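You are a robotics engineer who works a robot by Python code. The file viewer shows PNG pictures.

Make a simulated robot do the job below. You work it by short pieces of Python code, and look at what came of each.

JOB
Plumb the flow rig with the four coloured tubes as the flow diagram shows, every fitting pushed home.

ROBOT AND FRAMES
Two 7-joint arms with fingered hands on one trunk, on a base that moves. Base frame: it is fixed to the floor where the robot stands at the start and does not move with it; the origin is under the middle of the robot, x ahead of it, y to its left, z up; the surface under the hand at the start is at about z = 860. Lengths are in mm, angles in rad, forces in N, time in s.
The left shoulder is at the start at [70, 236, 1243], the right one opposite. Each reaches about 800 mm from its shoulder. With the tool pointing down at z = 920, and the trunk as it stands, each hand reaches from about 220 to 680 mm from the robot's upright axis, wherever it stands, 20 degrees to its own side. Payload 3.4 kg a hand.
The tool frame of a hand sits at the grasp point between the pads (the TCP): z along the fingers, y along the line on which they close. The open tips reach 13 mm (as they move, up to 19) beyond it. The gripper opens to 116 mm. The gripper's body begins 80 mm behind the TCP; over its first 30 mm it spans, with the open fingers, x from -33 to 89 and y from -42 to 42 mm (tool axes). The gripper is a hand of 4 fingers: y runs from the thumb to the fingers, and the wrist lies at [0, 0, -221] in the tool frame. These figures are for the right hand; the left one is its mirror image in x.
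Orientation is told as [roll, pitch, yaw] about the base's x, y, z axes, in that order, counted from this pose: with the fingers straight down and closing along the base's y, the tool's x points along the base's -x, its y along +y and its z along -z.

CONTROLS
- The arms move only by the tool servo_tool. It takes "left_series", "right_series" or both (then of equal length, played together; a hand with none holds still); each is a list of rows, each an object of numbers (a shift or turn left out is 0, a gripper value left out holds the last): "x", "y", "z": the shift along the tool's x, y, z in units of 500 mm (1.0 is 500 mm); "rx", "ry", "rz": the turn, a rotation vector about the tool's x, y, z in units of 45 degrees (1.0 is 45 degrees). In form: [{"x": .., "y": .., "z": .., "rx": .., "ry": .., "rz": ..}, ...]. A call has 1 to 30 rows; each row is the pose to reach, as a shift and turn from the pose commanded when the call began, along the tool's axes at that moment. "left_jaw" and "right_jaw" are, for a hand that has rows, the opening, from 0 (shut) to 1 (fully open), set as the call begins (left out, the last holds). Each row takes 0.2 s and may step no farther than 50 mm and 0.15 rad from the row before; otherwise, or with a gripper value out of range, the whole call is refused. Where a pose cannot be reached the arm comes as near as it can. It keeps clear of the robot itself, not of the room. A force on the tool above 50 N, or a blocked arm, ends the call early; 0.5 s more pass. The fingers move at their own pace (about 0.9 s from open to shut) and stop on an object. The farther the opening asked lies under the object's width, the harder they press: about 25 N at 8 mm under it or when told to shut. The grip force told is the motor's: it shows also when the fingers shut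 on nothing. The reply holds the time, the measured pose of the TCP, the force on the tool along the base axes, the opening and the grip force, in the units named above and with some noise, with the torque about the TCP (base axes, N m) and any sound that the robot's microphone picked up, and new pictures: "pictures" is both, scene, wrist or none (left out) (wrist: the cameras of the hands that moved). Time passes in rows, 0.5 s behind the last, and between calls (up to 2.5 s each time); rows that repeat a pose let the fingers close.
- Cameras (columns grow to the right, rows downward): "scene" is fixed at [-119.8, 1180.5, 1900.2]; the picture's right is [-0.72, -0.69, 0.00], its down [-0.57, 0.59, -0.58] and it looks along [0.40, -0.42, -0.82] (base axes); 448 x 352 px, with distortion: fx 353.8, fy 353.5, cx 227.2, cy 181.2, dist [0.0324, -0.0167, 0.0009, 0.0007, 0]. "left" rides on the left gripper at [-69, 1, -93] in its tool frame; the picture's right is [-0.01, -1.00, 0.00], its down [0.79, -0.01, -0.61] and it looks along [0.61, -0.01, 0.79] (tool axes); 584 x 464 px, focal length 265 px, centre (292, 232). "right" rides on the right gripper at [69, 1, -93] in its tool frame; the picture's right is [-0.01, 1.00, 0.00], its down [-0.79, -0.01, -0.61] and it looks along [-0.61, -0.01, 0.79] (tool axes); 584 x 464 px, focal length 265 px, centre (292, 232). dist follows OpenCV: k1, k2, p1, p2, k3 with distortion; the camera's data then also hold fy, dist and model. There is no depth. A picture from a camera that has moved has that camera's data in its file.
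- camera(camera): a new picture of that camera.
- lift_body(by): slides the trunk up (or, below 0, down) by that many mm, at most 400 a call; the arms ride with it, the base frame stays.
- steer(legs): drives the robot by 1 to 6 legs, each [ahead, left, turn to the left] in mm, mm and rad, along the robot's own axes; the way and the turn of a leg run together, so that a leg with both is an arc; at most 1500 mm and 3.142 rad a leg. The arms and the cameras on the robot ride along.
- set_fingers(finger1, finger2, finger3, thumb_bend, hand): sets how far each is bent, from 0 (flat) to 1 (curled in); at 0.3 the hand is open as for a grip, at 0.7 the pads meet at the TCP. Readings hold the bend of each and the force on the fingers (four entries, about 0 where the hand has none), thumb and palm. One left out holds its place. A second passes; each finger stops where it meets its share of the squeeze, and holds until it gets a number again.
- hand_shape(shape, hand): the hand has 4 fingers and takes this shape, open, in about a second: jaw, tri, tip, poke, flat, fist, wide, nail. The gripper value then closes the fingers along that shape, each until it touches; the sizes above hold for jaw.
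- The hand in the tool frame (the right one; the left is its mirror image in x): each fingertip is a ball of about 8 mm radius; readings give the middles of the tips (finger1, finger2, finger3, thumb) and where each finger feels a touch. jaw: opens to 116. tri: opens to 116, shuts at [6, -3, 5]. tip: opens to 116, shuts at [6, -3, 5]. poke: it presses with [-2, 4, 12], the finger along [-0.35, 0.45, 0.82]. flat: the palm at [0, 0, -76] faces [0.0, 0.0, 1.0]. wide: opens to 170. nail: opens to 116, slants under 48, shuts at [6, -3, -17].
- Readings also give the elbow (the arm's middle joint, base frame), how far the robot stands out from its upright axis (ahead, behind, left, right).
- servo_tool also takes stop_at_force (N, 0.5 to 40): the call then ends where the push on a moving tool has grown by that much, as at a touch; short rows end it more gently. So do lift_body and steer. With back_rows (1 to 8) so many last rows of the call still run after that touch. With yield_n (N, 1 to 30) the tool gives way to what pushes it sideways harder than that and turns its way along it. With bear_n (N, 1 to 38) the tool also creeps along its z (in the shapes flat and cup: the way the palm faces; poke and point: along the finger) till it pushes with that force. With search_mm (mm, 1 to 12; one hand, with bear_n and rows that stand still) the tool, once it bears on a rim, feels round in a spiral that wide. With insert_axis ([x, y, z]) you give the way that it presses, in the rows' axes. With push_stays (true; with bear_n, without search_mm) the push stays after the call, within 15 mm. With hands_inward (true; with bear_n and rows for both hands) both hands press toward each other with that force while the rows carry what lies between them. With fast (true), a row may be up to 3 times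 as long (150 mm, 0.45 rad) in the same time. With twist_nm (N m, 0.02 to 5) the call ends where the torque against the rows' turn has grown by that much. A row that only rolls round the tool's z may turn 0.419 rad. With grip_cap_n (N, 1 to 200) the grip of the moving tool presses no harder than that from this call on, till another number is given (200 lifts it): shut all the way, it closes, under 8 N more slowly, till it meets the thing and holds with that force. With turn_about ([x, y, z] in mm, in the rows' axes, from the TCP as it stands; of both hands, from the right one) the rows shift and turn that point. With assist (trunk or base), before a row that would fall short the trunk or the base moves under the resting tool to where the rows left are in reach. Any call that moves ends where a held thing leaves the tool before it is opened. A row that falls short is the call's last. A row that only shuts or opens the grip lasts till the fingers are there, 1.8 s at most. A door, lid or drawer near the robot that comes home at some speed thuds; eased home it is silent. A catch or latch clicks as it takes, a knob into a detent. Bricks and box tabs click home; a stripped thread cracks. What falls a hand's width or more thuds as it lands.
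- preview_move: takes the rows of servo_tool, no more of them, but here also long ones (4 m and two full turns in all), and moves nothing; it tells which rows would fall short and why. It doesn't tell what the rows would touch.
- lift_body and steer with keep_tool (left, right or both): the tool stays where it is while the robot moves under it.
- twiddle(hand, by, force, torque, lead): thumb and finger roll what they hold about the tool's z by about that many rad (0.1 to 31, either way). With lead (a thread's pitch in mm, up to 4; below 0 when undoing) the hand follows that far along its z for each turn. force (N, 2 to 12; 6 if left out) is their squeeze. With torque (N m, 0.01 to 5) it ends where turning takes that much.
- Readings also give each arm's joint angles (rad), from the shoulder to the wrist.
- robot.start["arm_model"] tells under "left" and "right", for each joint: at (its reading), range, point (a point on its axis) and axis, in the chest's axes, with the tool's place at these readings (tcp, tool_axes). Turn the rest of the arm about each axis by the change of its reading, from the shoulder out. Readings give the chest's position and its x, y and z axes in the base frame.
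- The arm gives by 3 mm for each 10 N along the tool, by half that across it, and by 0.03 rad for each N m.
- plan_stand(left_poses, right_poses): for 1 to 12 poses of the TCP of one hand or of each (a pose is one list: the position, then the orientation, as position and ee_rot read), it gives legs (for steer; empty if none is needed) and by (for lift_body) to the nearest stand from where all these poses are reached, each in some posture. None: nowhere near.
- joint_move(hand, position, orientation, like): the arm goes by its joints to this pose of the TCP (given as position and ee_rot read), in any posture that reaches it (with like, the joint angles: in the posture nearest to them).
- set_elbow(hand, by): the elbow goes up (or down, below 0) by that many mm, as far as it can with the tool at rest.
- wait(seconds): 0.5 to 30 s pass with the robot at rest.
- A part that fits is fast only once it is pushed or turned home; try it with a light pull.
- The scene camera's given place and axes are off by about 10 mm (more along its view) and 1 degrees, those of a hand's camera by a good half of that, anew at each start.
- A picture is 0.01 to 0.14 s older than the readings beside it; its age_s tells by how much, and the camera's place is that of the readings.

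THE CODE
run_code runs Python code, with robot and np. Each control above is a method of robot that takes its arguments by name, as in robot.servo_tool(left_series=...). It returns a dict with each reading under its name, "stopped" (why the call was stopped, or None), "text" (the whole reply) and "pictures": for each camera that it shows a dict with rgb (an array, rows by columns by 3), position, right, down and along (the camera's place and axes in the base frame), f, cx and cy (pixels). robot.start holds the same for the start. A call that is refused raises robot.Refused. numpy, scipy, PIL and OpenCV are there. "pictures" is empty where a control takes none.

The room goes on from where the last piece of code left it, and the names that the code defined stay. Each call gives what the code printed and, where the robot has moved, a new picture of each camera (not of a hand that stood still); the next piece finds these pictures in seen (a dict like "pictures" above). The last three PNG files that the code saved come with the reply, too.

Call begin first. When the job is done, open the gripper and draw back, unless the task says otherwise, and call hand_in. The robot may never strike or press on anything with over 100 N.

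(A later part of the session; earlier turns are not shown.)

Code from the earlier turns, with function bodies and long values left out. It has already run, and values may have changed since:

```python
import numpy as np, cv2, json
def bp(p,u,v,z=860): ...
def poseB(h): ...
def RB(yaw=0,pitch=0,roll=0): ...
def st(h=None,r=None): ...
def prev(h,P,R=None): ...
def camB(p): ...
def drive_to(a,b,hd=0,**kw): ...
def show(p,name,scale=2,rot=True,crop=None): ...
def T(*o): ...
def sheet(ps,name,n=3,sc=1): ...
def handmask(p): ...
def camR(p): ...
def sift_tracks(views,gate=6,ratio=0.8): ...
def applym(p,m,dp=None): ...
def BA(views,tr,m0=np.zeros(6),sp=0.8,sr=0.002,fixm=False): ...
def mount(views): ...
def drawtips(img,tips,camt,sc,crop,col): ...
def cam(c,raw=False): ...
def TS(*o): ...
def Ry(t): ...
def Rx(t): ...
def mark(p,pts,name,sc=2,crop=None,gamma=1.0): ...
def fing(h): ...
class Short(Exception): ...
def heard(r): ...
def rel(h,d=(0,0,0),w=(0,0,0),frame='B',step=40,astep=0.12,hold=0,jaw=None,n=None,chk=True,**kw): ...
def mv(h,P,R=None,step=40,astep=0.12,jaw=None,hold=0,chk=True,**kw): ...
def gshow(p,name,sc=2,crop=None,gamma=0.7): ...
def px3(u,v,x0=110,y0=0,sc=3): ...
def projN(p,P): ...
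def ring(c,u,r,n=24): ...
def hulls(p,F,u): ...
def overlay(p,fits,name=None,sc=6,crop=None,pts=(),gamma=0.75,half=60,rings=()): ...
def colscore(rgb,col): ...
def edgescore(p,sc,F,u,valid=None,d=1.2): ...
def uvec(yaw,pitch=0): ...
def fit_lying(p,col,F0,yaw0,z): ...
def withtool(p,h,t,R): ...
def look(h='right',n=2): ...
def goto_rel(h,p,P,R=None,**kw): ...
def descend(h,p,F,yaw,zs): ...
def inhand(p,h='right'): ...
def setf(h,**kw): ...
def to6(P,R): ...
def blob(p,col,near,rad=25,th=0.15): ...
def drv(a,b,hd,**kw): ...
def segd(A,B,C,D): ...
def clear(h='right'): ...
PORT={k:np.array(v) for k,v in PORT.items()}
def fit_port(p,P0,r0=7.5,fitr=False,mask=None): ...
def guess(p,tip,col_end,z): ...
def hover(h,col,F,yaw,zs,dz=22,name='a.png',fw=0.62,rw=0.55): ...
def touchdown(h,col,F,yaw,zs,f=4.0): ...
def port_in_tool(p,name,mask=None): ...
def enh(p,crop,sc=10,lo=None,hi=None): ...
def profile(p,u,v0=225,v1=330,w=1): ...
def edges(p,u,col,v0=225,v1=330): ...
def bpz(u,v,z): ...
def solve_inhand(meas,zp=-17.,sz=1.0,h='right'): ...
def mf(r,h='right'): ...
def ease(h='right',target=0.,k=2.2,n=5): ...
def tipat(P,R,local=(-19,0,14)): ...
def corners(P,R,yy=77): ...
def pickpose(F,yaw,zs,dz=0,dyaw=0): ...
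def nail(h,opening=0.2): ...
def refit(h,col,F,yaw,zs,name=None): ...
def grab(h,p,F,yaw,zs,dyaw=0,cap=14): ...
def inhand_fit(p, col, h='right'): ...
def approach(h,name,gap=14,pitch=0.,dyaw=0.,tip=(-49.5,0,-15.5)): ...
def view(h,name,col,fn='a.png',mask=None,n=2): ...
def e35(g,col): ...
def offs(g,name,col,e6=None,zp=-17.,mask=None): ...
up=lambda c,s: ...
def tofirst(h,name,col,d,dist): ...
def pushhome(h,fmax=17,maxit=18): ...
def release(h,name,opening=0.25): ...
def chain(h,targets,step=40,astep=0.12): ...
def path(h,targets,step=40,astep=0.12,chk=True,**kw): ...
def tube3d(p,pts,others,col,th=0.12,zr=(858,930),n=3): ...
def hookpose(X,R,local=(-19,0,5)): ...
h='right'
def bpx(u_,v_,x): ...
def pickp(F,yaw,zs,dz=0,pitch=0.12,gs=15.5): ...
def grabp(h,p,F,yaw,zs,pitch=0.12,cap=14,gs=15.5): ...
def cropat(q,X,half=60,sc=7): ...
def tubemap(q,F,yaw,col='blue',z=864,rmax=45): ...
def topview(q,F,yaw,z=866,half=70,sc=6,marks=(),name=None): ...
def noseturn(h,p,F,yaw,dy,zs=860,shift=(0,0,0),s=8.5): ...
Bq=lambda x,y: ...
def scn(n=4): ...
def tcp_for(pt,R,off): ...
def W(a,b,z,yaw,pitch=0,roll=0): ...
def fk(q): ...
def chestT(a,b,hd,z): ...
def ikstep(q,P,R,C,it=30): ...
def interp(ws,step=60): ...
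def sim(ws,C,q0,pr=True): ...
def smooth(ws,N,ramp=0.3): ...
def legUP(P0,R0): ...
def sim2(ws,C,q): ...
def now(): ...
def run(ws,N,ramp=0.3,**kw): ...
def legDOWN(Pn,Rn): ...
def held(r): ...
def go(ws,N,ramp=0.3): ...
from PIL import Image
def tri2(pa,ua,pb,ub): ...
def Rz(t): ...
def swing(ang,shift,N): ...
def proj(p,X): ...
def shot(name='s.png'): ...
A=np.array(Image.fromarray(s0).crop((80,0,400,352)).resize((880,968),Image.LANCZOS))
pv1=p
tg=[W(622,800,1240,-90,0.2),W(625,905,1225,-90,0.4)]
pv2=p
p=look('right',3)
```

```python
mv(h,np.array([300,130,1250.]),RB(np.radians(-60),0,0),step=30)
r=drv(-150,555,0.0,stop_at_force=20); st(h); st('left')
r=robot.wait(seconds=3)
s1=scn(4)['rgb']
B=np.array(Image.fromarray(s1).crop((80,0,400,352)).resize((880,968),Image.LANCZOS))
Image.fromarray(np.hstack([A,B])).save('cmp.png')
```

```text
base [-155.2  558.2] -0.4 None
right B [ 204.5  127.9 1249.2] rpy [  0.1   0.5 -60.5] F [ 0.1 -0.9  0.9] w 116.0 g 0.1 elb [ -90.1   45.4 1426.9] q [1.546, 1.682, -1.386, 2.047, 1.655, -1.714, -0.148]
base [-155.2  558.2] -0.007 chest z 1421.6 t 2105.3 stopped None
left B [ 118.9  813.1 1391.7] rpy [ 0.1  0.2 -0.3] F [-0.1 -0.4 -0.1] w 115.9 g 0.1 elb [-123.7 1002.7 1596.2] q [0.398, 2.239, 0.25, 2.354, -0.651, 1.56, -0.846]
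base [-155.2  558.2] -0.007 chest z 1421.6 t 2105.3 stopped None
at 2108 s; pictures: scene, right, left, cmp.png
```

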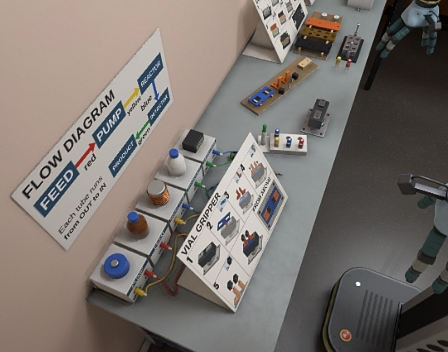

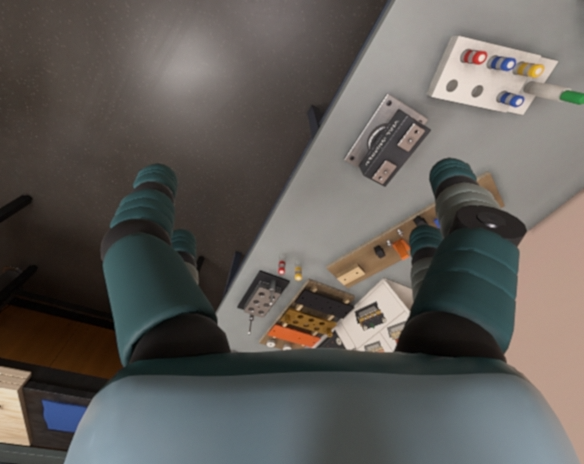

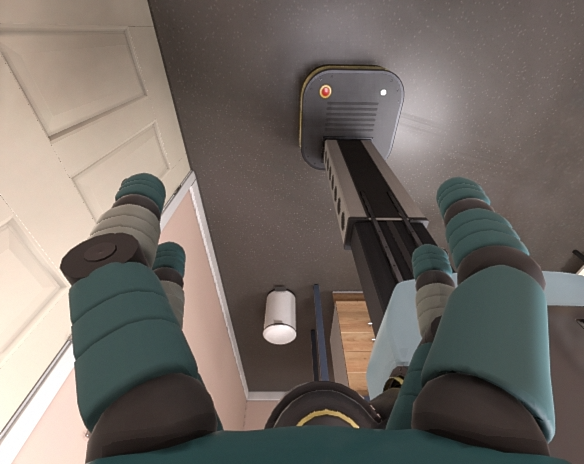

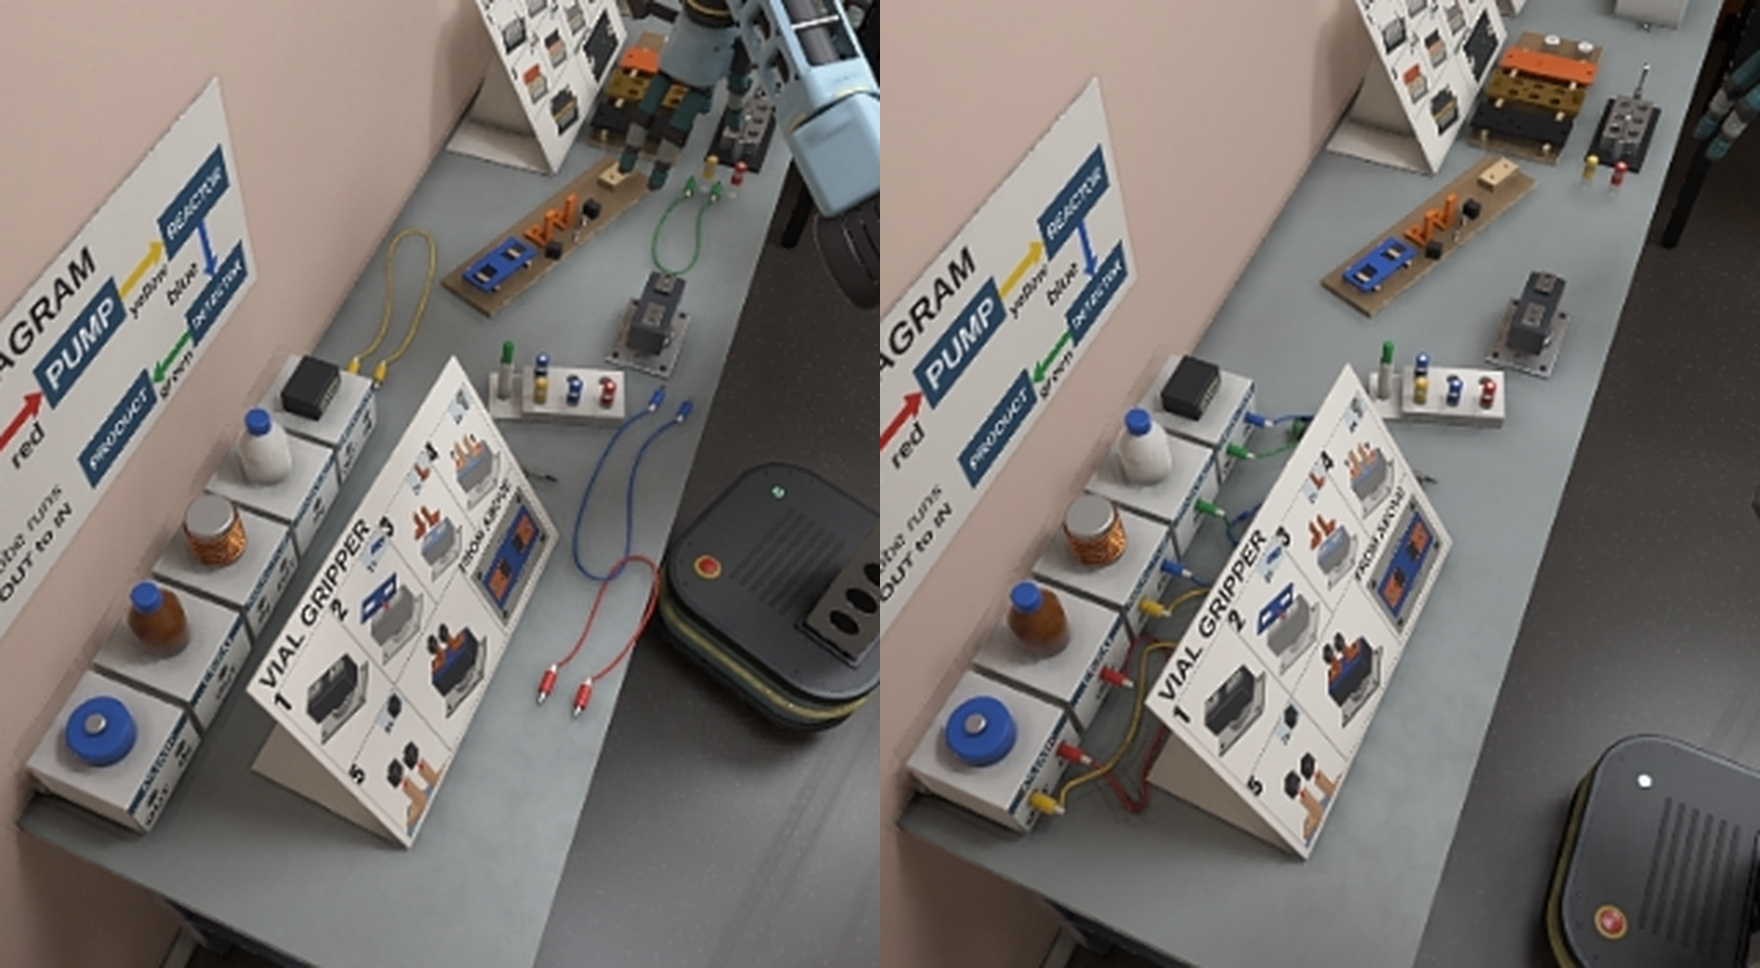

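Request:
hand_in()

```text
Handed in.
```

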